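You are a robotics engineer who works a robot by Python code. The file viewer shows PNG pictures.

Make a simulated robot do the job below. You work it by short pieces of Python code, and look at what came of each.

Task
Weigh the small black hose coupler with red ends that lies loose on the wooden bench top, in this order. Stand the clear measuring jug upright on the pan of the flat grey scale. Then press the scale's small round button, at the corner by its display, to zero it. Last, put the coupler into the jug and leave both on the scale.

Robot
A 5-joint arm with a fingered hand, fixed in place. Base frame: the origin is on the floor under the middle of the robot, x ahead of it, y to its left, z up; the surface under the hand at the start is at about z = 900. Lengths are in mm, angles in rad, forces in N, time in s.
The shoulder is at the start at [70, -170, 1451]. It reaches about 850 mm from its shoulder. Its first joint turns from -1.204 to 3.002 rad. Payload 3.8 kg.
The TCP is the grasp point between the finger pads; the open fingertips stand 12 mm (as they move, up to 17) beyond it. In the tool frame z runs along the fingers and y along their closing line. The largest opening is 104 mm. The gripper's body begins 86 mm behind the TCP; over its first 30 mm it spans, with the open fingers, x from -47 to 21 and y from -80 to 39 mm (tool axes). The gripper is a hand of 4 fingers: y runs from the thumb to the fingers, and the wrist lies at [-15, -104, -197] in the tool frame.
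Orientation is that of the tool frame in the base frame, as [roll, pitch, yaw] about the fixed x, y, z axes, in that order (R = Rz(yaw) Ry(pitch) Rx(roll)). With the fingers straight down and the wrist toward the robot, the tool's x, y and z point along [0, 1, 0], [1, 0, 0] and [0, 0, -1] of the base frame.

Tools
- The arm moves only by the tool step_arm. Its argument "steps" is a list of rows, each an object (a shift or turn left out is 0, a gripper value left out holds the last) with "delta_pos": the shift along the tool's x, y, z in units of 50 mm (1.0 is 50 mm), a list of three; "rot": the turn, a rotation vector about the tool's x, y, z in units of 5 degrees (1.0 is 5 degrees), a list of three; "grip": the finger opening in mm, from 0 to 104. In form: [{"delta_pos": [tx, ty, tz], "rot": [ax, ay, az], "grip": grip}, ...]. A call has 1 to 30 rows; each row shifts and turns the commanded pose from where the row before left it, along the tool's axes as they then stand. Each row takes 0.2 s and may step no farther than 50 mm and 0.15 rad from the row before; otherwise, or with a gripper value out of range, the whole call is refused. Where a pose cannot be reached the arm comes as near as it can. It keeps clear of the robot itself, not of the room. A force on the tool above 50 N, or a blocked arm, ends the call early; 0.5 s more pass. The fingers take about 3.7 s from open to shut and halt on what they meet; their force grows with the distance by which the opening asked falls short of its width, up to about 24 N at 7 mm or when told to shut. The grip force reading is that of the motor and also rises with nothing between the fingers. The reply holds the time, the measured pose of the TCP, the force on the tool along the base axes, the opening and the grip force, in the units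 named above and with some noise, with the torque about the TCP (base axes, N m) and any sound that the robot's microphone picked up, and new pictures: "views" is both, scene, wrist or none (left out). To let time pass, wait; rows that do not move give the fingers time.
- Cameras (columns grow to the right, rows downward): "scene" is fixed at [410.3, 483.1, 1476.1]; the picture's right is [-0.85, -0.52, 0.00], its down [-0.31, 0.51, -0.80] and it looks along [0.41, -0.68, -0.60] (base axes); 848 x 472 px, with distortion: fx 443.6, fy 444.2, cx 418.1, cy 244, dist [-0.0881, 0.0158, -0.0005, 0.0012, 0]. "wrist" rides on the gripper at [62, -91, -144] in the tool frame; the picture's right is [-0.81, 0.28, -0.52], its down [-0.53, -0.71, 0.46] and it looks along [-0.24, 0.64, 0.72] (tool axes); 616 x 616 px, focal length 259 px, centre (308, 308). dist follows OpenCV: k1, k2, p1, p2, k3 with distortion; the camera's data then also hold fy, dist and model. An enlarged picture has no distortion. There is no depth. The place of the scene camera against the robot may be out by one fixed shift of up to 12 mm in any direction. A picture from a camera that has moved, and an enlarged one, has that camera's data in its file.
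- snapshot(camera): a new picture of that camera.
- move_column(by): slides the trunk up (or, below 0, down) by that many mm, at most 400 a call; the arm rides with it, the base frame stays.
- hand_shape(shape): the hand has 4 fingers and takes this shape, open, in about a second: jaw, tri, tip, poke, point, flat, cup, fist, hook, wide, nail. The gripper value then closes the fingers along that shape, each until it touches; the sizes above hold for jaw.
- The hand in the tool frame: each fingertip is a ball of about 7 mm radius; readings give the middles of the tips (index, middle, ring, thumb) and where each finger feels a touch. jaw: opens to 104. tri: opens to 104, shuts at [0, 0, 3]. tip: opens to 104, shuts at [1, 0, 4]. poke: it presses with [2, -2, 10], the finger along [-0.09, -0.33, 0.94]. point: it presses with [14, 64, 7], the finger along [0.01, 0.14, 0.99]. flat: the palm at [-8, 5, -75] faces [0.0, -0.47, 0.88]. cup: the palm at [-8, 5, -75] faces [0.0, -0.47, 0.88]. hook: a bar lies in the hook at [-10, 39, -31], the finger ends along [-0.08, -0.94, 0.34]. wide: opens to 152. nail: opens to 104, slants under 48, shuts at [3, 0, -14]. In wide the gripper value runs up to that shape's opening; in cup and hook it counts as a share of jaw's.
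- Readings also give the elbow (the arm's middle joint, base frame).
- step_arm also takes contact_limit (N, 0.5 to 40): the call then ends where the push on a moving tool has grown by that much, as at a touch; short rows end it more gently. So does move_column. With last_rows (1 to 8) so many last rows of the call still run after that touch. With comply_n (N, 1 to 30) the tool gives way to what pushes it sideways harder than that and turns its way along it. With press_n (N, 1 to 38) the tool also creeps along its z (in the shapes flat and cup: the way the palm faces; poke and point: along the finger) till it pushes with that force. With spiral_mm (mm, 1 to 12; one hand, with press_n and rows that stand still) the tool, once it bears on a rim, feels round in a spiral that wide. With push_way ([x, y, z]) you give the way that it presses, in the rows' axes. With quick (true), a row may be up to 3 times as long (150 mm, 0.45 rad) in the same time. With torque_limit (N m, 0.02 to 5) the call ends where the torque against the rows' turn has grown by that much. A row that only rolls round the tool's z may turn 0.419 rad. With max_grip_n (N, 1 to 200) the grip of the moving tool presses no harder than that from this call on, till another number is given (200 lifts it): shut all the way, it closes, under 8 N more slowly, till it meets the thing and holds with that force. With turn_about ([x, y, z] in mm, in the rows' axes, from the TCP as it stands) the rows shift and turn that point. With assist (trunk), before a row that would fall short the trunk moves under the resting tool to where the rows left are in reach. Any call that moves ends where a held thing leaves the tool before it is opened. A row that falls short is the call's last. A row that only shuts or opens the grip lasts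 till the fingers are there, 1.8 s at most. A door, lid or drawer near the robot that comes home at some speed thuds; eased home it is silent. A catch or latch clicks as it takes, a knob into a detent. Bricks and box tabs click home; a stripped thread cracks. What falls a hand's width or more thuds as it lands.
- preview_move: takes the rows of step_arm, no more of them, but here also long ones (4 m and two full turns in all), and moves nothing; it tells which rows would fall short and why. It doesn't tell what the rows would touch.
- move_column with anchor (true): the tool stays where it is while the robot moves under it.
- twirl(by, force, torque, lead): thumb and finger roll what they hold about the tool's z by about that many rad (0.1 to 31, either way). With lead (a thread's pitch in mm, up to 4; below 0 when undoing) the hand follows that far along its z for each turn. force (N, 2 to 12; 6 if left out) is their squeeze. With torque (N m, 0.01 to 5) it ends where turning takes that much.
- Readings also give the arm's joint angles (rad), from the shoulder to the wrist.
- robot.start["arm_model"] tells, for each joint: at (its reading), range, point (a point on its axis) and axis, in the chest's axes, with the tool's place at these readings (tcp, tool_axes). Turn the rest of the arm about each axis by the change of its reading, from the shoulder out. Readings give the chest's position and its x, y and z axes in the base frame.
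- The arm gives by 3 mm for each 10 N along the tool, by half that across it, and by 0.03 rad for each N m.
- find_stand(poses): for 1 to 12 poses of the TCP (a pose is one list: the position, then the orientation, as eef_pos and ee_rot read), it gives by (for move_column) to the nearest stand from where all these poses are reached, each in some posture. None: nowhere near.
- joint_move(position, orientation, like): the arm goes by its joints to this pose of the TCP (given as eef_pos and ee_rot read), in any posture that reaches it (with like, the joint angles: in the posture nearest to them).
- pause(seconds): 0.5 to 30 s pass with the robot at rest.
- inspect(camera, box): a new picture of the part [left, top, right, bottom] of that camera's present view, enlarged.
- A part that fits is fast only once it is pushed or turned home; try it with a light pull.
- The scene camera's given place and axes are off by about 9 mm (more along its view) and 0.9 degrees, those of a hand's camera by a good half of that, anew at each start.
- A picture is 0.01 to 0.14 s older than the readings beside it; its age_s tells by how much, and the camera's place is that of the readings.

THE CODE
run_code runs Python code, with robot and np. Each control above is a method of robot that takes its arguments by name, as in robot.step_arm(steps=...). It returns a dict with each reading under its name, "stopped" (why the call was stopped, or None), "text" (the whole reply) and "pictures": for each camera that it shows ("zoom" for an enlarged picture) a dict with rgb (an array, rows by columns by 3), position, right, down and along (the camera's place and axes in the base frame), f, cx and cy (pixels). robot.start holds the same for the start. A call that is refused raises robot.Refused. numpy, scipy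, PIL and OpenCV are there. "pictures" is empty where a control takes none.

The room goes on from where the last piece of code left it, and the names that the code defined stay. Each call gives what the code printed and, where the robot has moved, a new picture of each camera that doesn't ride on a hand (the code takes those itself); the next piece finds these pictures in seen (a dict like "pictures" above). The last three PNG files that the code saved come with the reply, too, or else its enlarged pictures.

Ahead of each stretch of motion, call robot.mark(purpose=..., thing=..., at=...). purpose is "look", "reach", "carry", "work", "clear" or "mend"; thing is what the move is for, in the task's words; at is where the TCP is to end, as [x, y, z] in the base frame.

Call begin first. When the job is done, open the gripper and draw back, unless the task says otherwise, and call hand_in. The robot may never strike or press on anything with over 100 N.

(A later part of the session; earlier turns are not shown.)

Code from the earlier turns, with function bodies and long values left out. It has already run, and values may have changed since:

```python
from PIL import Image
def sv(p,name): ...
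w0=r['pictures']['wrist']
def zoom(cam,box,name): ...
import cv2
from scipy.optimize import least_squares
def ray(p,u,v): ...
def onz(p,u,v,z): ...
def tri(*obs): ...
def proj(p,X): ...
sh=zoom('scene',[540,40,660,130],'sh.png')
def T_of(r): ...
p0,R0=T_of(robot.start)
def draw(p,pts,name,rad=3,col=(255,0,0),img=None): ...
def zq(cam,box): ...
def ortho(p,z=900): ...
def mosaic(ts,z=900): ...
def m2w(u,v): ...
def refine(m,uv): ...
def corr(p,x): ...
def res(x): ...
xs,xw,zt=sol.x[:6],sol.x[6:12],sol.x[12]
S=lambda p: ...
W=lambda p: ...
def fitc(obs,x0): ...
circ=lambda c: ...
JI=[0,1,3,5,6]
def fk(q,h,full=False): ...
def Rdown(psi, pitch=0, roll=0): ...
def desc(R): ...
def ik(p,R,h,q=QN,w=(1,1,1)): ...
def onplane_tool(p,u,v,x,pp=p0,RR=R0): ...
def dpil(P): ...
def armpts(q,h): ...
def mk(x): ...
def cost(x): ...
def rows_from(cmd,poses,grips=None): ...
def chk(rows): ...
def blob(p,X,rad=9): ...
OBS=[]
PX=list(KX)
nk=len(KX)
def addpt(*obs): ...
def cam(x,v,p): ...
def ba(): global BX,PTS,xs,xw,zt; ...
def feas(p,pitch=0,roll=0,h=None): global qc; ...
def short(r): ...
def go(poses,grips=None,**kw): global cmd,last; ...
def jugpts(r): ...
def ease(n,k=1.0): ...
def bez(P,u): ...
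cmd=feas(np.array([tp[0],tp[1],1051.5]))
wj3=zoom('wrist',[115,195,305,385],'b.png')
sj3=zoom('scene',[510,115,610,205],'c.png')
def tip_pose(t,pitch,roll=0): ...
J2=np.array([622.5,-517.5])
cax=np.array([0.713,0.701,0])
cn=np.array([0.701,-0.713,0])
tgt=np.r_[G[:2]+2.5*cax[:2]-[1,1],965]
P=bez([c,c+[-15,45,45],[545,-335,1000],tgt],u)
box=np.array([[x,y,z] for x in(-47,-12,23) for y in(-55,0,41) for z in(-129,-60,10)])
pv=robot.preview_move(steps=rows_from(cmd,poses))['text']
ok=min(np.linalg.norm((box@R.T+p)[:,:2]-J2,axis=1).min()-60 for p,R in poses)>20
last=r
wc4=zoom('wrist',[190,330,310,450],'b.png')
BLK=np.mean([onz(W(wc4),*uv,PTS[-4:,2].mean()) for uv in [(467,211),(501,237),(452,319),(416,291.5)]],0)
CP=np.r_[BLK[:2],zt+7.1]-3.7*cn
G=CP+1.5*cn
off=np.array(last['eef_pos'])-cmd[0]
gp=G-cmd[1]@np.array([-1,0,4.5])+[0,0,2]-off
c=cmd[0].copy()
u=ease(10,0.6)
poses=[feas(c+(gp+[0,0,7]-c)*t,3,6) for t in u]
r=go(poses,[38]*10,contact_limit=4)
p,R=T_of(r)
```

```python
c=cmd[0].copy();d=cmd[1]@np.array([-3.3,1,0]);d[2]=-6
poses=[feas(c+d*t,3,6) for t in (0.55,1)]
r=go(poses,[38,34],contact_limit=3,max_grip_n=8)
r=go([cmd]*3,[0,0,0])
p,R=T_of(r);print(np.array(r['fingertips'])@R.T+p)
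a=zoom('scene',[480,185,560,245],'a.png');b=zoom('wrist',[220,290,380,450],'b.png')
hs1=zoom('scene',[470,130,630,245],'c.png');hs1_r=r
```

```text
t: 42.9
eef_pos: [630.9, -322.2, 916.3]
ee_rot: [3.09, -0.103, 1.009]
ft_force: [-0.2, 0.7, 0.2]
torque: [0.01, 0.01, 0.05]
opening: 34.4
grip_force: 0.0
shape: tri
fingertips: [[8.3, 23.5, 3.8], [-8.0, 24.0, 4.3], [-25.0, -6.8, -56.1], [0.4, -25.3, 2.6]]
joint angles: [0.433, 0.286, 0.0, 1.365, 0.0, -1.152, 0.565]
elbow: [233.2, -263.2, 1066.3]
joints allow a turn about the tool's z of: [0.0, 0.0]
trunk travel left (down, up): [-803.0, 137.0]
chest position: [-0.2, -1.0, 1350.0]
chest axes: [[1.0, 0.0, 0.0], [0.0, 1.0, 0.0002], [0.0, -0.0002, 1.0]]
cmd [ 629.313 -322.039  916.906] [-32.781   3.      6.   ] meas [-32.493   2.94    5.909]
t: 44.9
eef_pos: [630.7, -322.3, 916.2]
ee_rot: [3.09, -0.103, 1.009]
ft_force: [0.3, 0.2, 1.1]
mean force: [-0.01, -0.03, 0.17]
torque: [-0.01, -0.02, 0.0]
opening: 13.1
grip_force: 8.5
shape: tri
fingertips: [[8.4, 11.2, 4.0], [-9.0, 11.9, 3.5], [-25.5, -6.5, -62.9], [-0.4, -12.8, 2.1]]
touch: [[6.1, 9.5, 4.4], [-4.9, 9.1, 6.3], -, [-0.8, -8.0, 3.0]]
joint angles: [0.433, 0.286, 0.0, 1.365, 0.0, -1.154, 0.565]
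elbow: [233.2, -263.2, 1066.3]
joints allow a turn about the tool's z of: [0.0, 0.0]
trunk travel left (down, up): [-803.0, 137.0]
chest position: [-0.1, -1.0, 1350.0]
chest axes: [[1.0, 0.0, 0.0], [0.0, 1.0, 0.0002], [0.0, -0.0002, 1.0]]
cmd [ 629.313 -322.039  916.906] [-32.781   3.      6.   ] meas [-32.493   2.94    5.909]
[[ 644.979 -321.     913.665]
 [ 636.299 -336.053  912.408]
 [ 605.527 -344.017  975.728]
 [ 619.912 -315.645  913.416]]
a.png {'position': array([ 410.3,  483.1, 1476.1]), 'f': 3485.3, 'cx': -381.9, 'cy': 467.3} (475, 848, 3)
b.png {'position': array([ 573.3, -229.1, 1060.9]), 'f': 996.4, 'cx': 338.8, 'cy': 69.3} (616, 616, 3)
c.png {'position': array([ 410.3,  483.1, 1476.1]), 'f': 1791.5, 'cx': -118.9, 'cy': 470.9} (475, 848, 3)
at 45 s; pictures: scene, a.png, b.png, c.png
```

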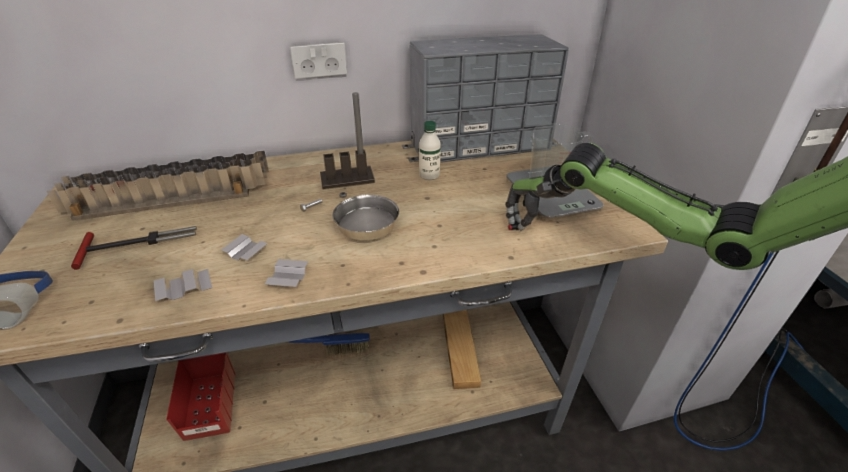

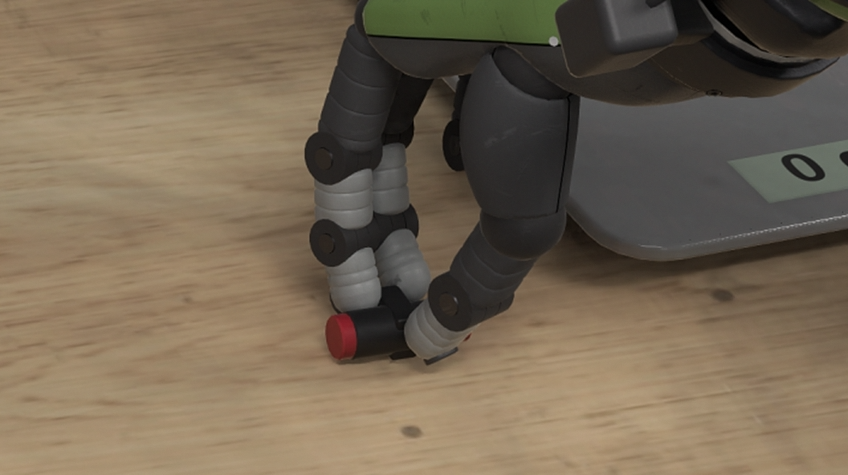

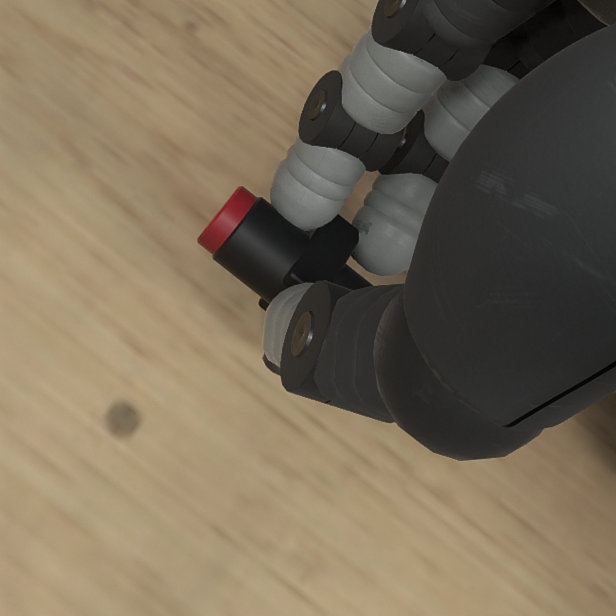

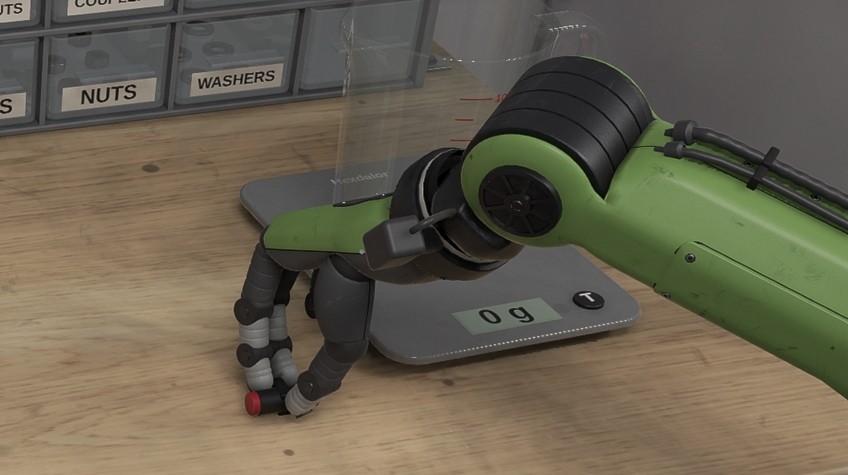

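```python
pH,RH=T_of(hs1_r)
for n,uv,x in [('idx pip',(322,159),17),('idx dip',(325,243),16),('mid pip',(400,125),-10),('mid dip',(400,225),-10),('th ip',(449,303),9),('th mcp',(522,228),0),('ring',(455,143),-20)]:
    print(n,onplane_tool(S(a),*uv,x,pH,RH).round(1))
for n,uv,x in [('flange low',(625,108),-15),('flange hi',(530,10),-15),('heel',(590,125),-15),('heel2',(540,148),-15),('heel3',(510,152),-15),('back',(420,72),-15),('back2',(520,22),-15),('kn',(308,150),5)]:
    print(n,onplane_tool(S(sh),*uv,x).round(1))
def cap(a,b,ra,rb,n=6): return [(*(np.array(a)+(np.array(b)-np.array(a))*t),ra+(rb-ra)*t) for t in np.linspace(0,1,n)]
def hand(op=0):
    L=cap((10,22,-79),(9,27+op*.5,-38),10,9.5)+cap((9,27+op*.5,-38),(8.4,11+op,4),9.5,8)
    L+=cap((-12,27,-78),(-10,38+op*.5,-36),10,9.5)+cap((-10,38+op*.5,-36),(-10,27+op,-9),9.5,8.5)+cap((-10,27+op,-9),(-9,12+op,3.5),8.5,8)
    L+=cap((-36,22,-79),(-31,12,-40),11,10)+cap((-31,12,-40),(-27,-12,-45),10,9)
    L+=cap((0,-23,-90),(0,-29-op*.3,-68),15,16)+cap((0,-29-op*.3,-68),(0,-36-op*.5,-47),16,11.5)+cap((0,-36-op*.5,-47),(0,-26-op,-14),11.5,10)+cap((0,-26-op,-14),(0,-13-op,2),10,8.5)
    for x in (10,-1,-13,-25,-36):
        L+=cap((x,20,-82),(x,-15,-94),11,12)
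    for x in (2,-13,-28):
        L+=cap((x,-10,-92),(x,-45,-116),18,20)
    return np.array(L)
HM=hand()
ra=np.array([0,.6018,.7986]);rb=np.array([0,.7986,-.6018]);w_=np.array([-15,-104.4,-197.2])
FL=np.array([(*(w_+ra*t+35*(np.cos(k)*rb+np.sin(k)*np.array([1,0,0]))),2) for t in (70,92) for k in np.linspace(0,6.28,24)])
def drawhand(p,r,name,M):
    pp,RR=T_of(r);X=M[:,:3]@RR.T+pp;im=np.ascontiguousarray(p['rgb']).astype('uint8').copy()
    im=np.clip(255*(im/255.)**0.6,0,255).astype('uint8')
    for (u,v),x,rr in zip(proj(p,X),X,M[:,3]):
        cv2.circle(im,(int(u),int(v)),int(rr*p['f']/((x-p['position'])@p['along'])),(255,0,0),1)
    Image.fromarray(im).save(name)
drawhand(S(hs1),hs1_r,'a.png',np.r_[HM,FL]);drawhand(S(sh),robot.start,'b.png',np.r_[HM[60:],FL])
```

```text
idx pip [ 17.   27.5 -36.2]
idx dip [ 16.   18.3 -13.4]
mid pip [-10.   29.  -41.7]
mid dip [-10.   17.8 -14.7]
th ip [  9.  -27.2 -21.8]
th mcp [  0.  -35.7 -50.5]
ring [-20.   16.2 -41.7]
flange low [ -15.   -72.  -111.5]
flange hi [ -15.   -29.5 -141.1]
heel [ -15.   -61.6 -104. ]
heel2 [-15.  -46.4 -93.3]
heel3 [-15.  -36.  -90.4]
back [ -15.     4.4 -114.8]
back2 [ -15.   -27.1 -136.6]
kn [  5.   36.2 -85.6]
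at 45 s; pictures: a.png, b.png
```

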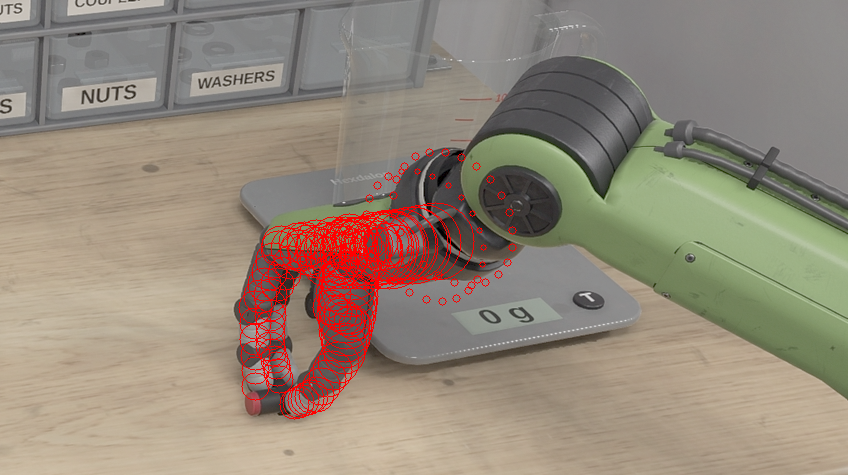

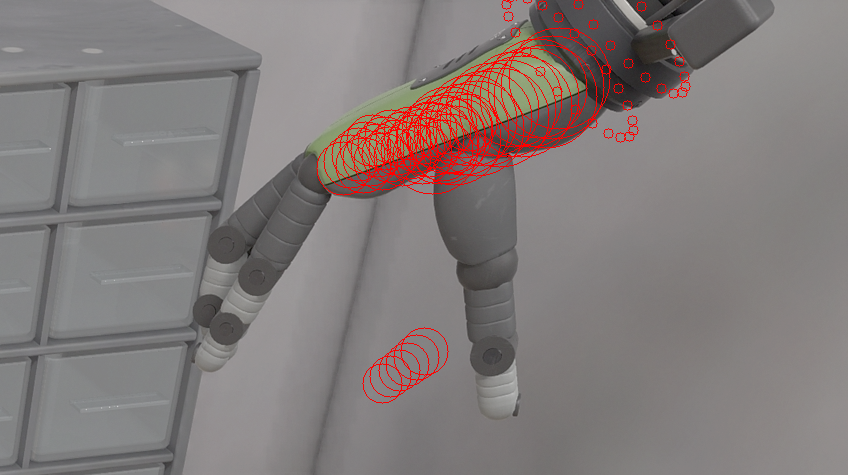

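```python
def hand(op=0):
    L=cap((10,22,-79),(9,27+op*.5,-38),10,9.5)+cap((9,27+op*.5,-38),(8.4,11+op,4),9.5,8)
    L+=cap((-12,27,-80),(-10,32+op*.5,-38),11,9.5)+cap((-10,32+op*.5,-38),(-10,22+op,-11),9.5,8.5)+cap((-10,22+op,-11),(-9,12+op,3.5),8.5,8)
    L+=cap((-36,22,-80),(-31,14,-40),11,10)+cap((-31,14,-40),(-27,-12,-45),10,9)
    L+=cap((0,-23,-90),(0,-29-op*.3,-68),15,16)+cap((0,-29-op*.3,-68),(0,-36-op*.5,-47),16,11.5)+cap((0,-36-op*.5,-47),(0,-26-op,-18),11.5,10)+cap((0,-26-op,-18),(0,-13-op,2),10,8.5)
    for x in (10,-1,-13,-25,-36): L+=cap((x,21,-85),(x,-10,-105),11,12)
    for x in (2,-13,-28): L+=cap((x,-10,-94),(x,-45,-114),18,20)
    L+=cap((-17,-2,6),(17,-4,6),8.5,8.5)
    FL=[(*(w_+ra*t+35*(np.cos(k)*rb+np.sin(k)*np.array([1,0,0]))),2) for t in (65,86) for k in np.linspace(0,6.28,24)]
    return np.array(L+FL+[(62,-91,-144,22)])
ZR,ZB=1063.6,924.5
def clear(p,R,M):
    X=M[:,:3]@R.T+p;rho=np.linalg.norm(X[:,:2]-J2,axis=1)
    A=np.array([47.3,ZB]);B=np.array([56.6,ZR]);Pq=np.c_[rho,X[:,2]]
    t=np.clip((Pq-A)@(B-A)/((B-A)@(B-A)),0,1);C=A+t[:,None]*(B-A)
    d=np.linalg.norm(Pq-C,axis=1)*np.where((X[:,2]<ZR)&(rho>C[:,0]),-1,1)
    return d-M[:,3]
def fitfix(obs):
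    f=lambda x:np.array([np.linalg.norm(onz(p,u,v,ZR)[:2]-x[:2])-x[2] for p,l in obs for u,v in l]);s=least_squares(f,[622,-517,59],loss='soft_l1');return s.x,s.fun
print(fitfix([(cam(BX,3,wj3),[(215,34),(290,46),(365,76),(410,104),(470,168),(503,260),(470,322),(400,340),(330,336),(250,309),(190,274)]),(S(sj3),[(330,54),(400,49),(470,60),(500,152),(440,158),(390,155)])]))
from scipy.optimize import minimize
M=hand(5)
for z in (990,975,965,955):
  for pit in (0,-5,-10,-15,-20):
    try:
        qc=np.array([.72,.55,1,-1.27,.71]);p,R=feas(np.r_[J2+[5,10],z],pit,0)
    except AssertionError: print(z,pit,'no');continue
    s=minimize(lambda x:-clear(np.r_[x,z],R,M).min(),p[:2],method='Nelder-Mead',options={'initial_simplex':[p[:2],p[:2]+[5,0],p[:2]+[0,5]]})
    print(z,pit,(s.x-J2).round(1),round(-s.fun,1),desc(R).round(),qc)
```

```text
(array([ 620.759, -514.606,   59.42 ]), array([-0.533, -0.146,  0.569,  0.938, -1.311, -0.617,  0.697, -0.48 , -0.281, -0.646, -0.895, -0.546,  0.299,  0.452,  0.247,  0.995,  2.58 ]))
990 0 [5.7 0.7] 7.1 [-54.  -0.  -0.] [ 0.726  0.533  1.009 -1.282  0.684]
990 -5 [7.9 5.5] 7.4 [-59.  -5.   0.] [ 0.817  0.525  0.879 -1.323  0.704]
990 -10 [ 8.7 10. ] 6.9 [-63. -10.   0.] [ 0.919  0.519  0.715 -1.337  0.725]
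990 -15 [ 7.8 14.4] 5.9 [-65. -15.   0.] [ 1.053  0.518  0.481 -1.296  0.714]
990 -20 no
975 0 [6.6 1.3] 6.1 [-54.   0.   0.] [ 0.717  0.527  0.976 -1.236  0.682]
975 -5 [8.  5.7] 6.3 [-58.  -5.  -0.] [ 0.809  0.518  0.842 -1.276  0.701]
975 -10 [ 8.6 10.1] 5.9 [-62. -10.  -0.] [ 0.917  0.513  0.669 -1.285  0.718]
975 -15 [ 7.3 14.6] 4.9 [-63. -15.   0.] [ 1.069  0.513  0.399 -1.221  0.683]
975 -20 no
965 0 [12.9  0.8] 1.5 [-53.   0.  -0.] [ 0.711  0.522  0.951 -1.203  0.679]
965 -5 [8.1 5.5] 5.4 [-58.  -5.  -0.] [ 0.806  0.514  0.814 -1.242  0.698]
965 -10 [ 8.4 10.2] 5.2 [-61. -10.   0.] [ 0.917  0.509  0.633 -1.247  0.711]
965 -15 [ 6.7 14.9] 4.2 [-61. -15.   0.] [ 1.094  0.51   0.317 -1.151  0.643]
965 -20 no
955 0 [20.9 -5.4] -9.2 [-53.  -0.  -0.] [ 0.707  0.517  0.923 -1.169  0.675]
955 -5 [10.2  3.5] 1.8 [-57.  -5.   0.] [ 0.804  0.509  0.783 -1.207  0.693]
955 -10 [ 8.3 10.3] 4.6 [-61. -10.  -0.] [ 0.921  0.505  0.593 -1.205  0.701]
955 -15 [ 5.8 15.2] 3.7 [-57. -15.   0.] [ 1.154  0.509  0.163 -1.03   0.553]
955 -20 no
at 45 s; pictures: none, as the robot has not moved
```

```python
J2=np.array([621.3,-515.5])
qc=np.array(last['joint angles'])[JI]
c=cmd[0].copy();tgt=np.r_[J2+[8.4,9.3]-[1,0.5],1078]
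u=ease(18,0.85)
P=bez([c,c+[0,0,90],c+[0,5,230],tgt+[0,15,75],tgt],u)
sm=lambda t:3*t*t-2*t**3
poses=[feas(p,3-12*sm(t),6-6*sm(t)) for p,t in zip(P,u)]
M0=hand(0)
cl=[np.abs(clear(p,R,M0)+M0[:,3]).min()-9 for p,R in poses];print(np.c_[P.round(),np.round(cl)])
pv=robot.preview_move(steps=rows_from(cmd,poses))['text'];print(pv,chk(rows_from(cmd,poses)))
if pv.startswith('every') and min(cl)>15:
    robot.mark(purpose='carry',thing='small black hose coupler',at=[float(tgt[0]),float(tgt[1]),958])
    r=go(poses)
    a=zoom('scene',[490,60,640,225],'a.png');wj5=zoom('wrist',[170,260,420,510],'b.png');draw(W(wj5),np.r_[circ([*J2,ZR,58.9]),circ([*J2,922,49.5])],'b.png',1)
    sj5=zoom('scene',[510,105,610,205],'c.png');draw(S(sj5),np.r_[circ([*J2,ZR,58.9]),circ([*J2,922,49.5])],'c.png',1)
```

```text
[[ 629. -322.  923.   85.]
 [ 629. -322.  934.   84.]
 [ 629. -322.  950.   83.]
 [ 629. -323.  972.   81.]
 [ 629. -326.  996.   78.]
 [ 629. -332. 1023.   79.]
 [ 629. -341. 1050.   77.]
 [ 629. -355. 1074.   75.]
 [ 629. -374. 1095.   65.]
 [ 629. -396. 1110.   54.]
 [ 629. -421. 1118.   46.]
 [ 629. -444. 1121.   43.]
 [ 629. -466. 1117.   39.]
 [ 629. -483. 1110.   33.]
 [ 629. -495. 1100.   27.]
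 [ 629. -502. 1091.   23.]
 [ 629. -506. 1083.   21.]
 [ 629. -507. 1078.   20.]]
every row is in reach
fingertips at the last pose, as now bent (base frame): [[642.0, -511.0, 1073.0], [627.0, -521.0, 1074.0], [609.0, -522.0, 1142.0], [623.0, -495.0, 1079.0]] (np.float64(28.400149429648348), np.float64(0.06573090588973914))
t: 48.9
eef_pos: [629.6, -506.0, 1076.9]
ee_rot: [-2.987, -0.004, 0.491]
ft_force: [0.3, 0.2, -0.8]
torque: [0.01, -0.01, -0.02]
opening: 6.7
grip_force: 5.6
shape: tri
fingertips: [[9.7, 11.8, 4.6], [-8.7, 9.2, 3.6], [-25.6, -4.2, -65.2], [1.1, -13.3, 2.5]]
touch: [[5.8, 9.1, 5.1], [-4.6, 9.5, 3.7], -, [-0.4, -7.3, 4.1]]
joint angles: [0.979, 0.548, 0.0, 0.906, 0.0, -1.559, 0.67]
elbow: [327.9, -346.4, 1216.9]
joints allow a turn about the tool's z of: [0.0, 0.0]
trunk travel left (down, up): [-803.0, 137.0]
chest position: [-0.1, -1.1, 1350.0]
chest axes: [[1.0, 0.0, -0.0001], [0.0, 1.0, 0.0003], [0.0001, -0.0003, 1.0]]
cmd [ 628.7 -506.7 1078. ] [-61.897  -9.     -0.   ] meas [-61.832  -8.857   0.232]
a.png {'position': array([ 410.3,  483.1, 1476.1]), 'f': 1231.4, 'cx': 5.2, 'cy': 528.1} (475, 848, 3)
b.png {'position': array([ 651.5, -417.5, 1234. ]), 'f': 637.7, 'cx': 340.0, 'cy': 118.3} (616, 616, 3)
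c.png {'position': array([ 410.3,  483.1, 1476.1]), 'f': 2047.8, 'cx': -242.3, 'cy': 655.7} (475, 848, 3)
at 49 s; pictures: scene, a.png, b.png, c.png
```

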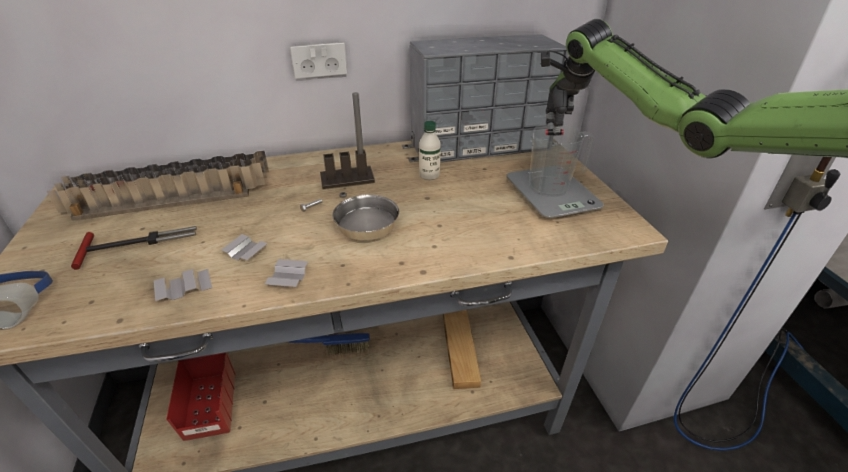

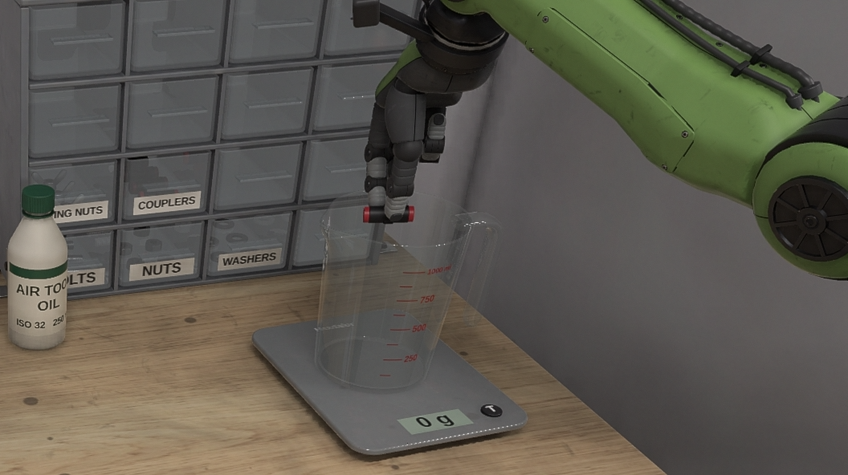

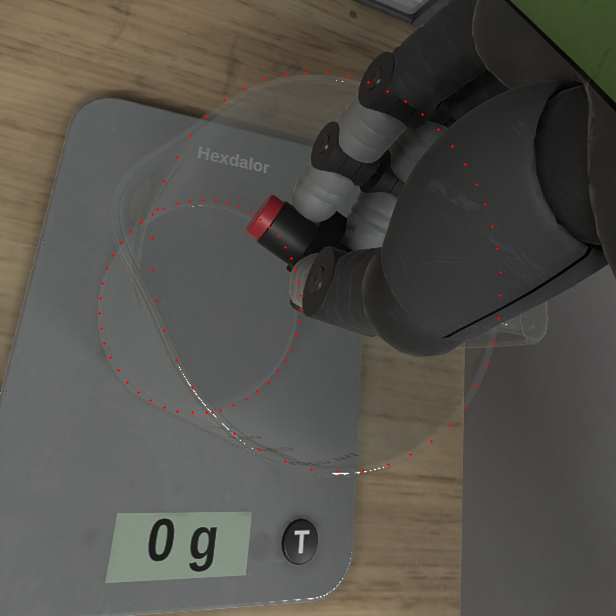

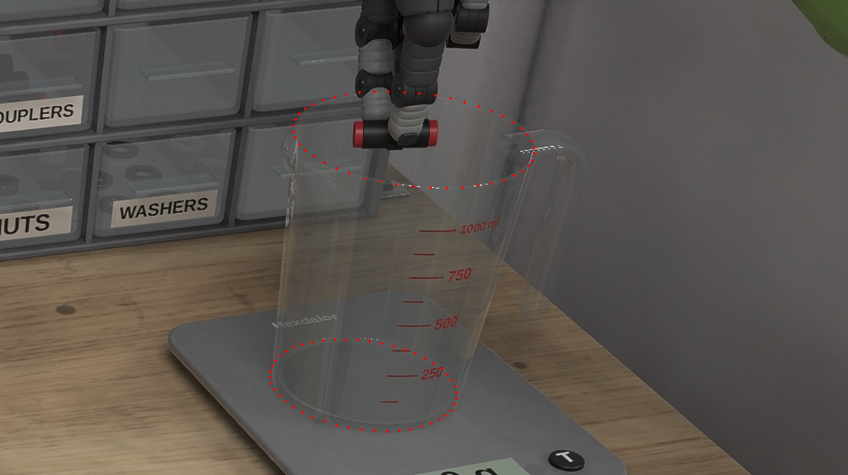

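```python
hs2=zq('scene',[510,45,620,145]);sv(hs2,'a.png');drawhand(S(hs2),last,'b.png',hand(0))
print(fitfix([(W(wj5),[(260,80),(330,73),(490,365),(440,436),(385,468),(340,474),(290,465)]),(S(sj5),[(380,91),(470,186),(430,188),(495,181)])]))
```

```text
(array([ 620.911, -515.802,   59.242]), array([ 0.315, -0.255,  0.538, -0.01 ,  0.255,  0.124,  0.045, -0.173, -0.549,  0.537, -1.146]))
at 49 s; pictures: a.png, b.png
```

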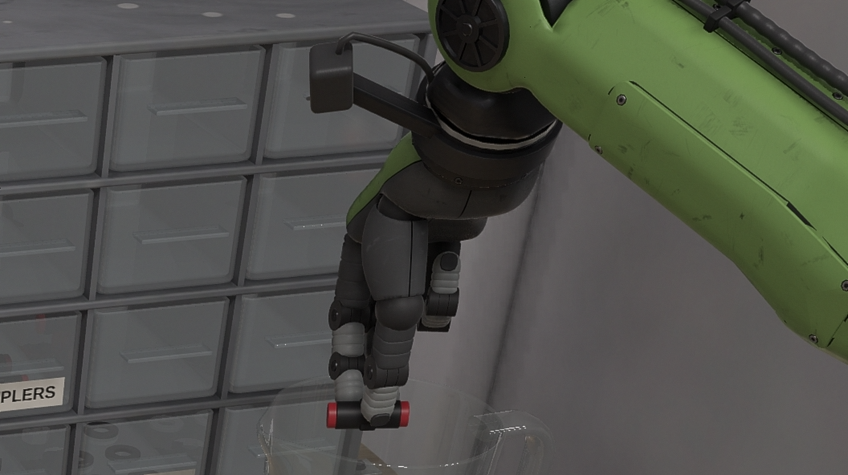

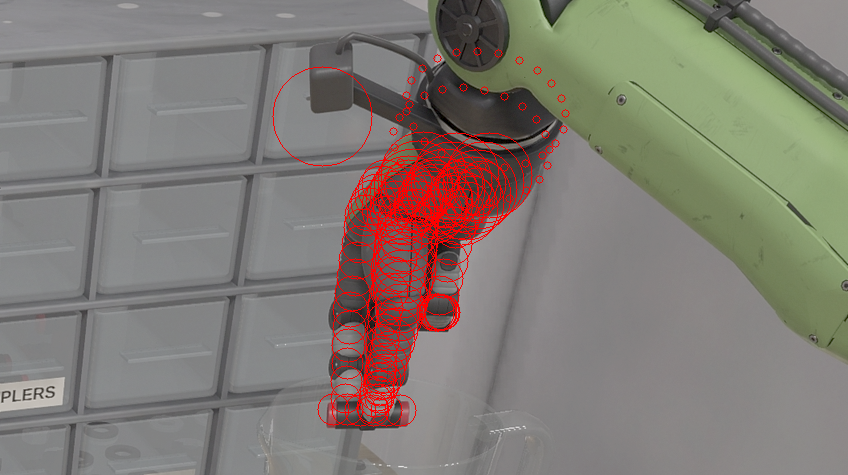

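```python
J2=np.array([621.0,-515.7]);xy=J2+[8.4,9.3]-[0.9,0.3]
robot.mark(purpose='carry',thing='small black hose coupler',at=[float(xy[0]),float(xy[1]),962])
r=go([feas(np.r_[xy,z],-9,0) for z in (1070,1056,1039,1022,1008,1000)])
p,R=T_of(r);print('clear',clear(p,R,hand(0)).min())
if not r['stopped'] and clear(p,R,hand(0)).min()>5:
    r=go([feas(np.r_[xy,z],-9,0) for z in np.linspace(996,962,8)],contact_limit=1.5)
    p,R=T_of(r);print('clear',clear(p,R,hand(0)).min(),clear(p,R,hand(7)).min())
a=zoom('scene',[505,95,625,225],'a.png');b=robot.snapshot(camera='wrist')['pictures']['wrist'];draw(W(b),np.r_[circ([*J2,ZR,58.9]),circ([*J2,922,49.5])],'b.png',1);
```

```text
t: 50.5
eef_pos: [631.1, -507.4, 999.9]
ee_rot: [-2.982, -0.001, 0.494]
ft_force: [0.3, 0.4, -0.6]
torque: [-0.04, 0.02, -0.01]
opening: 6.7
grip_force: 5.5
shape: tri
fingertips: [[9.7, 11.8, 4.6], [-8.7, 9.2, 3.6], [-25.6, -4.2, -65.2], [1.1, -13.3, 2.5]]
touch: [[6.0, 9.4, 5.4], [-3.9, 9.0, 4.1], -, [0.2, -6.6, 4.4]]
joint angles: [0.913, 0.522, 0.0, 0.756, 0.0, -1.354, 0.712]
elbow: [319.1, -337.5, 1193.7]
joints allow a turn about the tool's z of: [0.0, 0.0]
trunk travel left (down, up): [-803.0, 137.0]
chest position: [0.1, -1.0, 1350.0]
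chest axes: [[1.0, 0.0, -0.0002], [0.0, 1.0, 0.0003], [0.0002, -0.0003, 1.0]]
cmd [ 628.5 -506.7 1000. ] [-61.922  -9.      0.   ] meas [-61.687  -9.144   0.058]
clear 7.800142979362544
t: 52.5
eef_pos: [629.1, -508.5, 961.8]
ee_rot: [-2.982, -0.002, 0.52]
ft_force: [0.6, -0.6, 0.3]
torque: [0.01, -0.02, -0.02]
opening: 6.7
grip_force: 6.1
shape: tri
fingertips: [[9.7, 11.8, 4.6], [-8.7, 9.2, 3.6], [-25.6, -4.2, -65.2], [1.1, -13.3, 2.5]]
touch: [[6.2, 9.1, 4.7], [-3.9, 9.3, 3.8], -, [-0.4, -6.8, 3.8]]
joint angles: [0.906, 0.506, 0.0, 0.642, 0.0, -1.227, 0.7]
elbow: [322.1, -334.1, 1189.6]
joints allow a turn about the tool's z of: [0.0, 0.0]
trunk travel left (down, up): [-803.0, 137.0]
chest position: [0.0, -1.1, 1350.0]
chest axes: [[1.0, 0.0, -0.0002], [0.0, 1.0, 0.0003], [0.0002, -0.0003, 1.0]]
cmd [ 628.5 -506.7  962. ] [-60.197  -9.     -0.   ] meas [-60.188  -9.144   0.116]
clear 2.695873577397279 2.695873577397279
a.png {'position': array([ 410.3,  483.1, 1476.1]), 'f': 1575.8, 'cx': -108.4, 'cy': 542.9} (475, 848, 3)
at 53 s; pictures: scene, a.png, b.png
```

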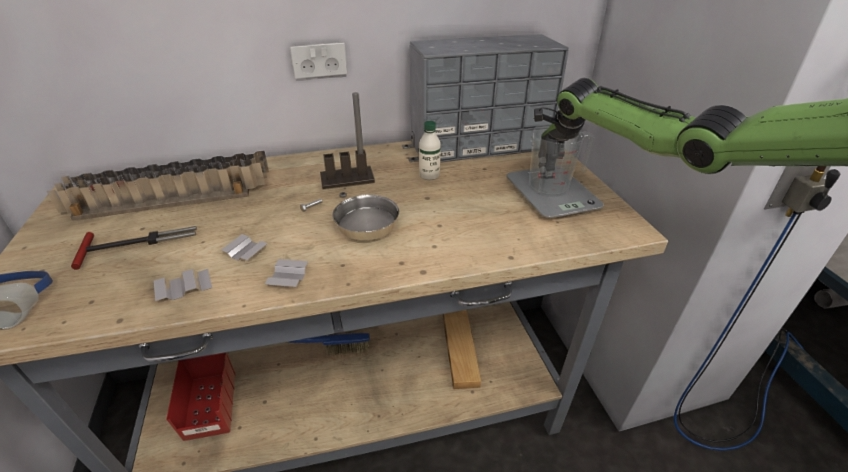

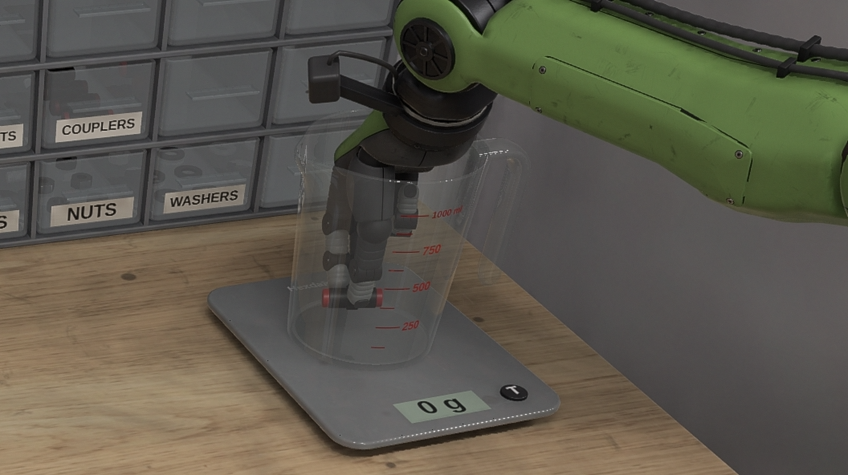

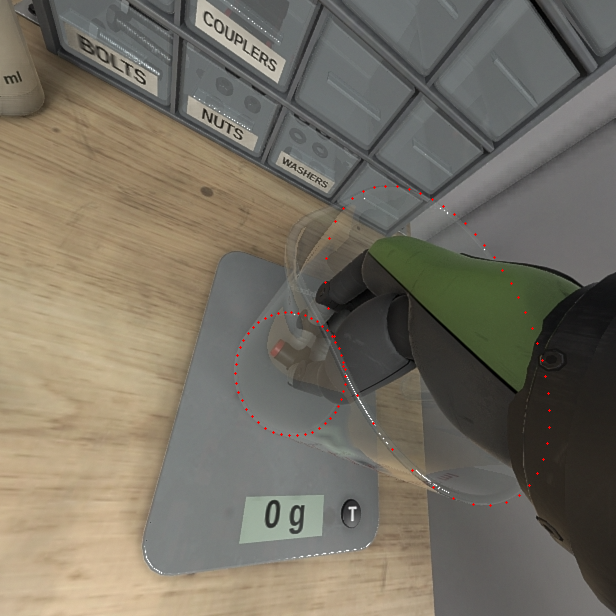

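```python
M=hand(9);qsave=qc.copy()
for z in (955,950,945,941):
  for pit in (-9,-11,-13):
    try:
        qc=qsave.copy();p,R=feas(np.r_[J2+[8,10],z],pit,0)
    except AssertionError: print(z,pit,'no');continue
    s=minimize(lambda x:-clear(np.r_[x,z],R,M).min(),p[:2],method='Nelder-Mead',options={'initial_simplex':[p[:2],p[:2]+[5,0],p[:2]+[0,5]]})
    cc=clear(np.r_[s.x,z],R,M)
    print(z,pit,(s.x-J2).round(1),round(-s.fun,1),desc(R).round(),qc,M[np.argsort(cc)[:3],:3].round().tolist())
qc=qsave.copy()
```

```text
955 -9 [7.  8.5] 3.5 [-60.  -9.   0.] [ 0.897  0.502  0.634 -1.207  0.694] [[0.0, -40.0, -47.0], [0.0, -40.0, -47.0], [9.0, 32.0, -38.0]]
955 -11 [ 7.4 10.1] 3.1 [-61. -11.  -0.] [ 0.952  0.501  0.54  -1.193  0.69 ] [[0.0, -35.0, -18.0], [0.0, -35.0, -18.0], [-36.0, 22.0, -80.0]]
955 -13 [ 7.7 11.6] 2.6 [-61. -13.   0.] [ 1.022  0.502  0.415 -1.157  0.665] [[0.0, -35.0, -18.0], [0.0, -35.0, -18.0], [-36.0, 22.0, -80.0]]
950 -9 [7.3 8.3] 2.7 [-59.  -9.   0.] [ 0.899  0.5    0.613 -1.186  0.689] [[-28.0, -45.0, -114.0], [9.0, 32.0, -38.0], [9.0, 32.0, -38.0]]
950 -11 [ 7.3 10.1] 2.8 [-60. -11.   0.] [ 0.957  0.499  0.514 -1.169  0.682] [[-36.0, 22.0, -80.0], [0.0, -35.0, -18.0], [0.0, -35.0, -18.0]]
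950 -13 [ 7.6 11.7] 2.2 [-60. -13.   0.] [ 1.033  0.5    0.376 -1.124  0.649] [[-36.0, 22.0, -80.0], [0.0, -35.0, -18.0], [0.0, -35.0, -18.0]]
945 -9 [7.5 8.3] 2.2 [-59.  -9.   0.] [ 0.902  0.498  0.591 -1.164  0.683] [[-28.0, -45.0, -114.0], [9.0, 32.0, -38.0], [9.0, 32.0, -38.0]]
945 -11 [ 7.2 10.2] 2.5 [-60. -11.   0.] [ 0.962  0.497  0.486 -1.143  0.672] [[0.0, -35.0, -18.0], [0.0, -35.0, -18.0], [-36.0, 22.0, -80.0]]
945 -13 [ 7.3 11.9] 1.9 [-59. -13.   0.] [ 1.05   0.499  0.327 -1.084  0.626] [[0.0, -35.0, -18.0], [0.0, -35.0, -18.0], [-36.0, 22.0, -80.0]]
941 -9 [12.1  3. ] -4.8 [-58.  -9.   0.] [ 0.905  0.496  0.572 -1.146  0.678] [[-20.0, -80.0, -108.0], [-10.0, 36.0, -38.0], [-10.0, 36.0, -38.0]]
941 -11 [10.4  4.9] -3.3 [-59. -11.  -0.] [ 0.968  0.496  0.461 -1.121  0.663] [[-10.0, 36.0, -38.0], [-10.0, 36.0, -38.0], [-20.0, -80.0, -108.0]]
941 -13 [ 5.4 11.9] 1.3 [-57. -13.  -0.] [ 1.071  0.498  0.271 -1.042  0.598] [[0.0, -35.0, -18.0], [0.0, -35.0, -18.0], [-36.0, 22.0, -80.0]]
at 53 s; pictures: none, as the robot has not moved
```

```python
c=cmd[0].copy();e_=np.array([627.6,-505.2,947.5])
robot.mark(purpose='carry',thing='small black hose coupler',at=[float(v) for v in e_])
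poses=[feas(np.r_[c[:2]+(e_-c)[:2]*min(1,2*t),c[2]+(e_[2]-c[2])*t],-9-0.8*t,0) for t in (0.25,0.5,0.75,1)]
r=go(poses,contact_limit=1.5)
p,R=T_of(r);print('clear',clear(p,R,hand(0)).min(),clear(p,R,hand(8)).min())
a=zoom('scene',[505,95,625,225],'a.png');b=robot.snapshot(camera='wrist')['pictures']['wrist'];draw(W(b),np.r_[circ([*J2,ZR,58.9]),circ([*J2,922,49.5])],'b.png',1);
```

```text
t: 53.7
eef_pos: [628.3, -505.4, 947.7]
ee_rot: [-2.971, -0.003, 0.522]
ft_force: [-0.3, 0.1, 0.9]
torque: [0.01, 0.01, 0.01]
opening: 6.7
grip_force: 5.6
shape: tri
fingertips: [[9.7, 11.8, 4.6], [-8.7, 9.2, 3.6], [-25.6, -4.2, -65.2], [1.1, -13.3, 2.5]]
touch: [[5.5, 8.7, 5.3], [-4.0, 9.2, 4.8], -, [0.6, -7.2, 4.5]]
joint angles: [0.909, 0.499, 0.0, 0.59, 0.0, -1.182, 0.702]
elbow: [324.6, -334.3, 1190.5]
joints allow a turn about the tool's z of: [0.0, 0.0]
trunk travel left (down, up): [-803.0, 137.0]
chest position: [-0.1, -1.1, 1350.0]
chest axes: [[1.0, 0.0, -0.0001], [0.0, 1.0, 0.0003], [0.0001, -0.0003, 1.0]]
cmd [ 627.6 -505.2  947.5] [-59.972  -9.8    -0.   ] meas [-60.062  -9.774   0.174]
clear 2.2852599710236987 2.2852599710236987
a.png {'position': array([ 410.3,  483.1, 1476.1]), 'f': 1575.8, 'cx': -108.4, 'cy': 542.9} (475, 848, 3)
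at 54 s; pictures: scene, a.png, b.png
```

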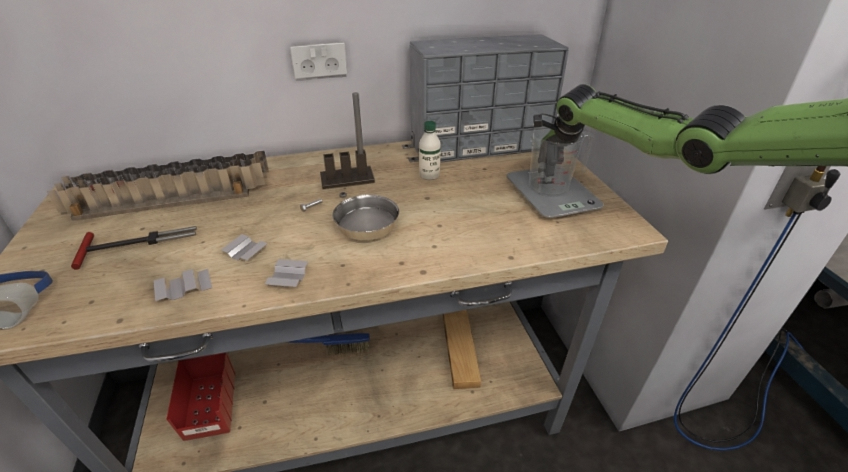

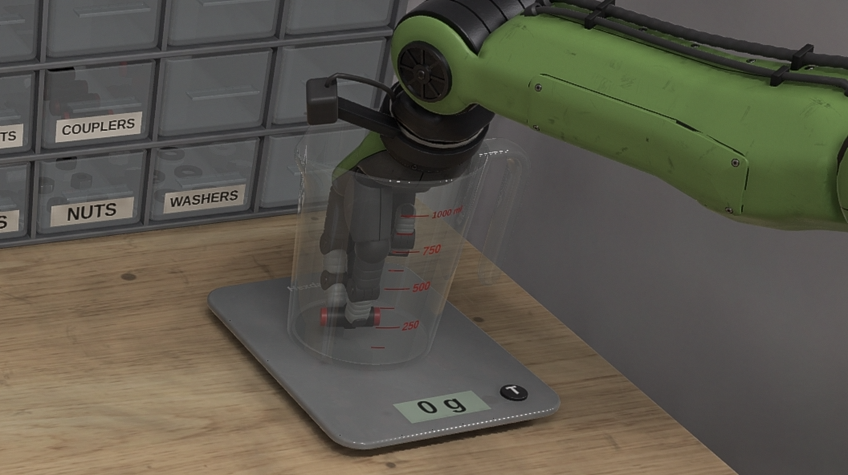

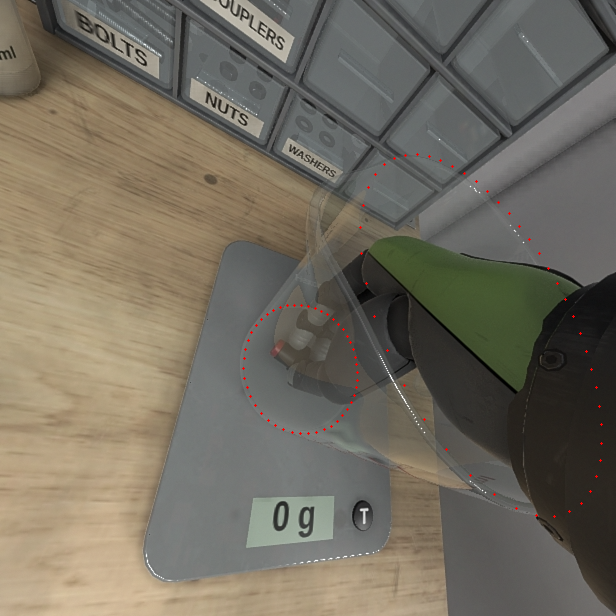

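```python
robot.mark(purpose='clear',thing='small black hose coupler',at=[float(v) for v in cmd[0]])
r=go([cmd]*2,[22,22])
a=zoom('scene',[515,150,615,222],'a.png');b=zoom('wrist',[210,270,400,460],'b.png')
```

```text
t: 55.4
eef_pos: [628.3, -505.5, 948.1]
ee_rot: [-2.972, -0.002, 0.522]
ft_force: [1.0, 0.1, 0.8]
mean force: [-0.04, 0.0, -0.14]
torque: [0.04, 0.08, 0.04]
opening: 22.5
grip_force: 0.1
shape: tri
fingertips: [[8.8, 19.9, 3.6], [-9.4, 20.1, 5.0], [-25.0, -7.4, -54.9], [0.4, -18.5, 3.2]]
touch: [[3.7, 19.2, 4.2], [-4.0, 18.9, 3.6], -, -]
joint angles: [0.913, 0.499, 0.0, 0.586, 0.0, -1.183, 0.7]
elbow: [324.0, -330.7, 1189.1]
joints allow a turn about the tool's z of: [0.0, 0.0]
trunk travel left (down, up): [-803.0, 137.0]
chest position: [0.0, -1.1, 1350.0]
chest axes: [[1.0, 0.0, -0.0001], [0.0, 1.0, 0.0003], [0.0001, -0.0003, 1.0]]
cmd [ 627.6 -505.2  947.5] [-59.972  -9.8    -0.   ] meas [-60.072  -9.717   0.116]
a.png {'position': array([ 410.3,  483.1, 1476.1]), 'f': 2861.9, 'cx': -537.2, 'cy': 617.6} (475, 848, 3)
b.png {'position': array([ 649.8, -417.8, 1105.2]), 'f': 839.1, 'cx': 317.7, 'cy': 123.2} (616, 616, 3)
at 56 s; pictures: scene, a.png, b.png
```

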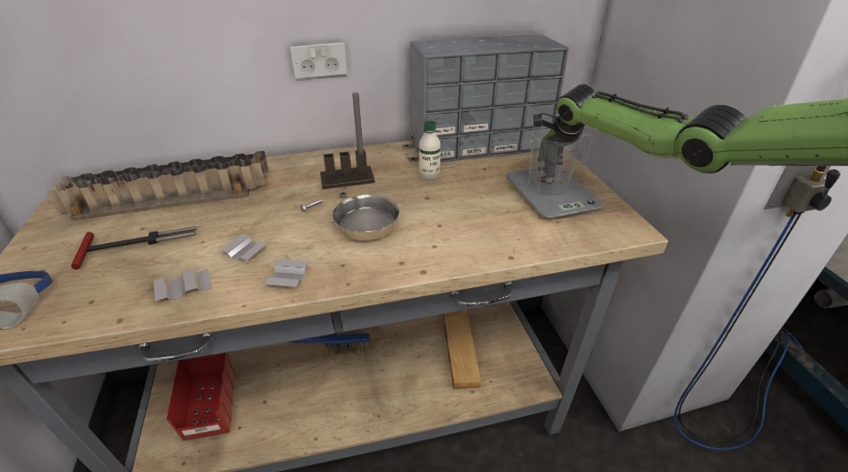

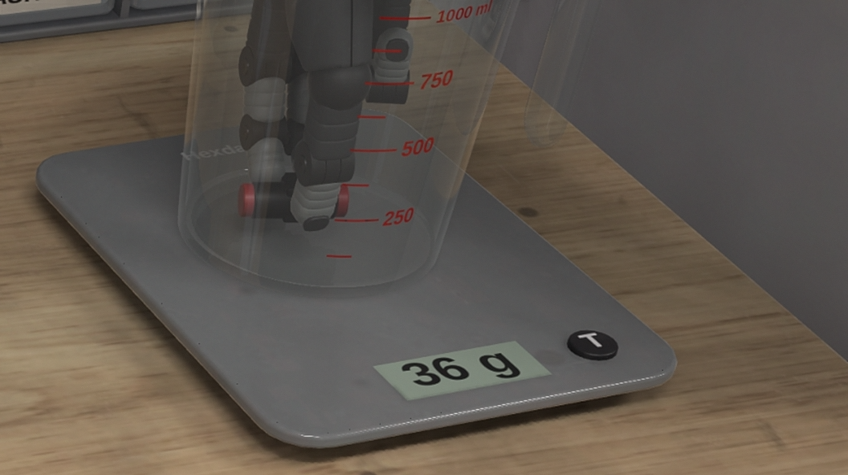

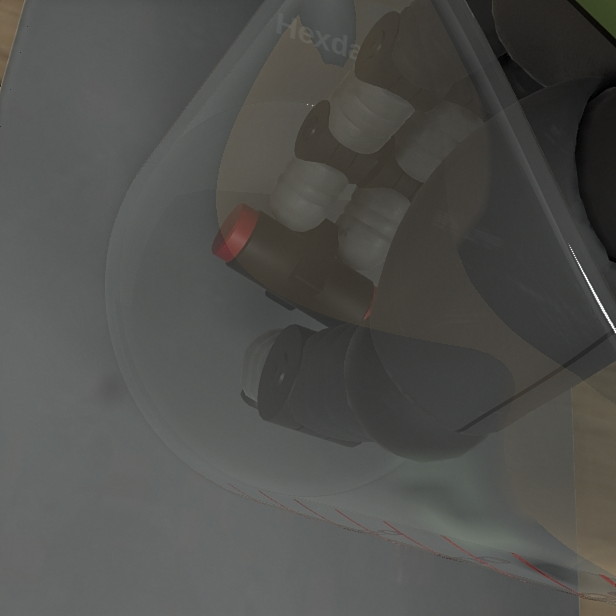

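```python
r=robot.pause(seconds=0.7);print(r['text']);last=r
a=zoom('scene',[525,160,590,215],'a.png');b=zoom('wrist',[250,300,350,400],'b.png')
def bright(p,name,g=0.6): 
    im=p['rgb'].astype(float);im=(im-im.min())/(np.percentile(im,99)-im.min());Image.fromarray((255*np.clip(im,0,1)**g).astype('uint8')).save(name)
bright(b,'b.png',0.8)
```

```text
t: 56.5
eef_pos: [627.9, -505.4, 948.1]
ee_rot: [-2.972, -0.002, 0.522]
ft_force: [0.4, -0.4, 0.7]
mean force: [0.57, -0.27, 0.54]
torque: [0.07, 0.07, -0.02]
opening: 20.6
grip_force: 0.1
shape: tri
fingertips: [[8.5, 17.5, 4.1], [-10.1, 17.6, 3.9], [-25.0, -7.4, -54.9], [0.4, -18.5, 3.2]]
touch: [[4.4, 17.4, 4.4], [-4.2, 18.2, 3.9], -, -]
joint angles: [0.911, 0.499, 0.0, 0.588, 0.0, -1.185, 0.7]
elbow: [324.0, -330.7, 1189.1]
trunk travel left (down, up): [-803.0, 137.0]
chest position: [-0.1, -1.0, 1350.0]
chest axes: [[1.0, 0.0, -0.0001], [0.0, 1.0, 0.0002], [0.0001, -0.0002, 1.0]]
a.png {'position': array([ 410.3,  483.1, 1476.1]), 'f': 3764.4, 'cx': -772.0, 'cy': 722.3} (475, 848, 3)
b.png {'position': array([ 649.2, -417.5, 1105.8]), 'f': 1594.3, 'cx': 357.3, 'cy': 49.3} (616, 616, 3)
at 57 s; pictures: scene, a.png, b.png
```

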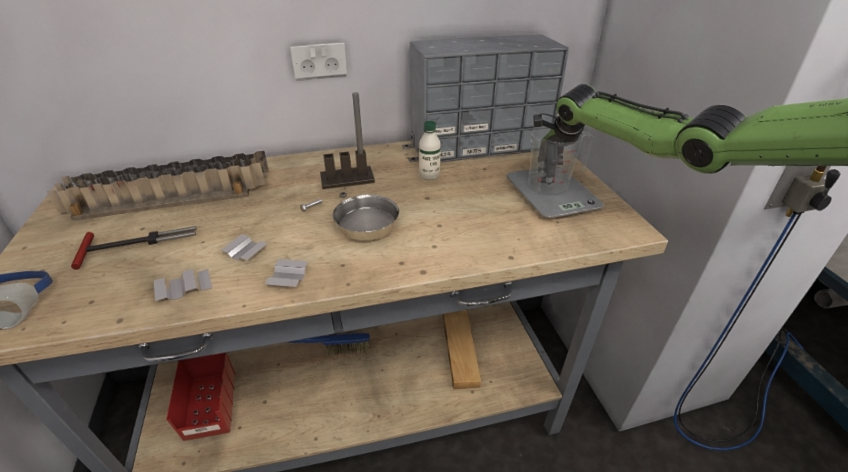

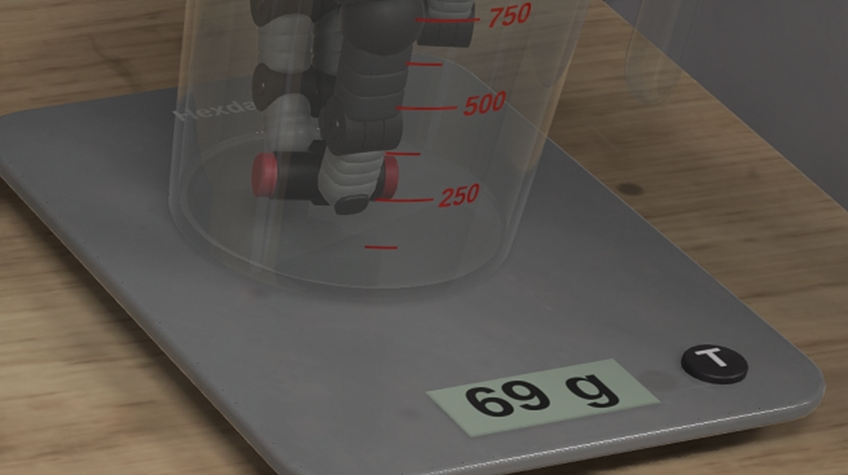

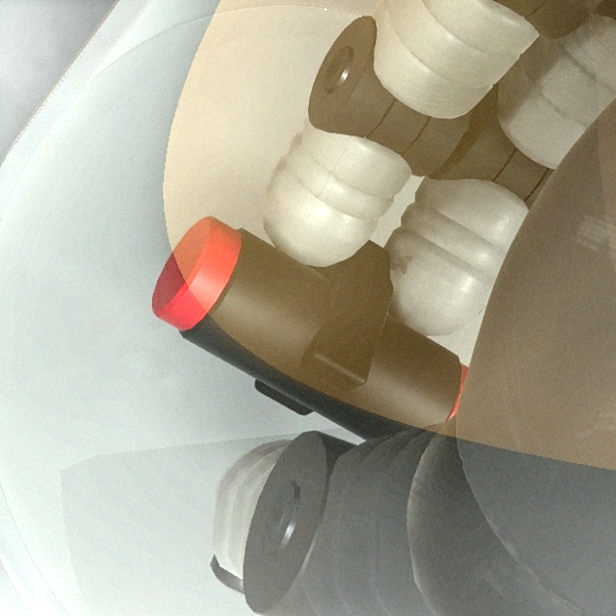

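```python
pk={'eef_pos':[503.1,-487.1,941.5],'ee_rot':[2.97,0.004,0.634]};pp,RR=T_of(pk)
sA=dict(S(hs1));sA.update(f=3160.2,cx=-821.0,cy=610.9)
wA=dict(W(w0));wA.update(f=996.4,cx=415.8,cy=30.8)
wA['position']=RR@R0.T@(wA['position']-p0)+pp
for k in('right','down','along'): wA[k]=RR@R0.T@wA[k]
for n,s_,w__ in [('mcp',(557,228),(560,410)),('ip',(478,244),(417,252)),('tip',(478,175),(522,130)),('idx pip',(431,152),(490,22))]:
    X,e=tri((sA,*s_),(wA,*w__));print(n,(RR.T@(X-pp)).round(1),e)
pk={'eef_pos':[630.4,-319.1,922.2],'ee_rot':[3.091,-0.104,1.01]};pp,RR=T_of(pk)
sA.update(f=3485.3,cx=-381.9,cy=467.3)
wA=dict(W(w0));wA.update(f=996.4,cx=338.8,cy=69.3)
wA['position']=RR@R0.T@(wA['position']-p0)+pp
for k in('right','down','along'): wA[k]=RR@R0.T@wA[k]
print('open 36')
for n,s_,w__ in [('mcp',(533,215),(470,410)),('ip',(474,315),(279,408)),('idx dip',(297,206),(342,57))]:
    X,e=tri((sA,*s_),(wA,*w__));print(n,(RR.T@(X-pp)).round(1),e)
print('idx pip',onplane_tool(sA,303,123,17,pp,RR),'mid pip',onplane_tool(sA,368,88,-10,pp,RR))
sj6=zq('scene',[510,105,610,205]);draw(S(sj6),np.r_[circ([*J2,ZR,58.9]),circ([*J2,922,49.5])],'a.png',1)
b=zq('wrist',[220,130,616,526]);draw(W(b),np.r_[circ([*J2,ZR,58.9]),circ([*J2,922,49.5])],'b.png',1);
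```

```text
mcp [ -1.1 -44.1 -55.4] [0.3, 0.3]
ip [  8.5 -21.8 -30.4] [0.8, 0.8]
tip [  4.3  -2.4 -42. ] [0.2, 0.2]
idx pip [ 13.1  13.9 -39.4] [0.7, 0.7]
open 36
mcp [ -0.5 -39.1 -52.5] [0.3, 0.3]
ip [  7.6 -36.5 -20. ] [0.5, 0.5]
idx dip [ 14.9  32.4 -12.3] [0.3, 0.3]
idx pip [ 17.     37.122 -38.06 ] mid pip [-10.     43.79  -40.914]
at 57 s; pictures: a.png, b.png
```

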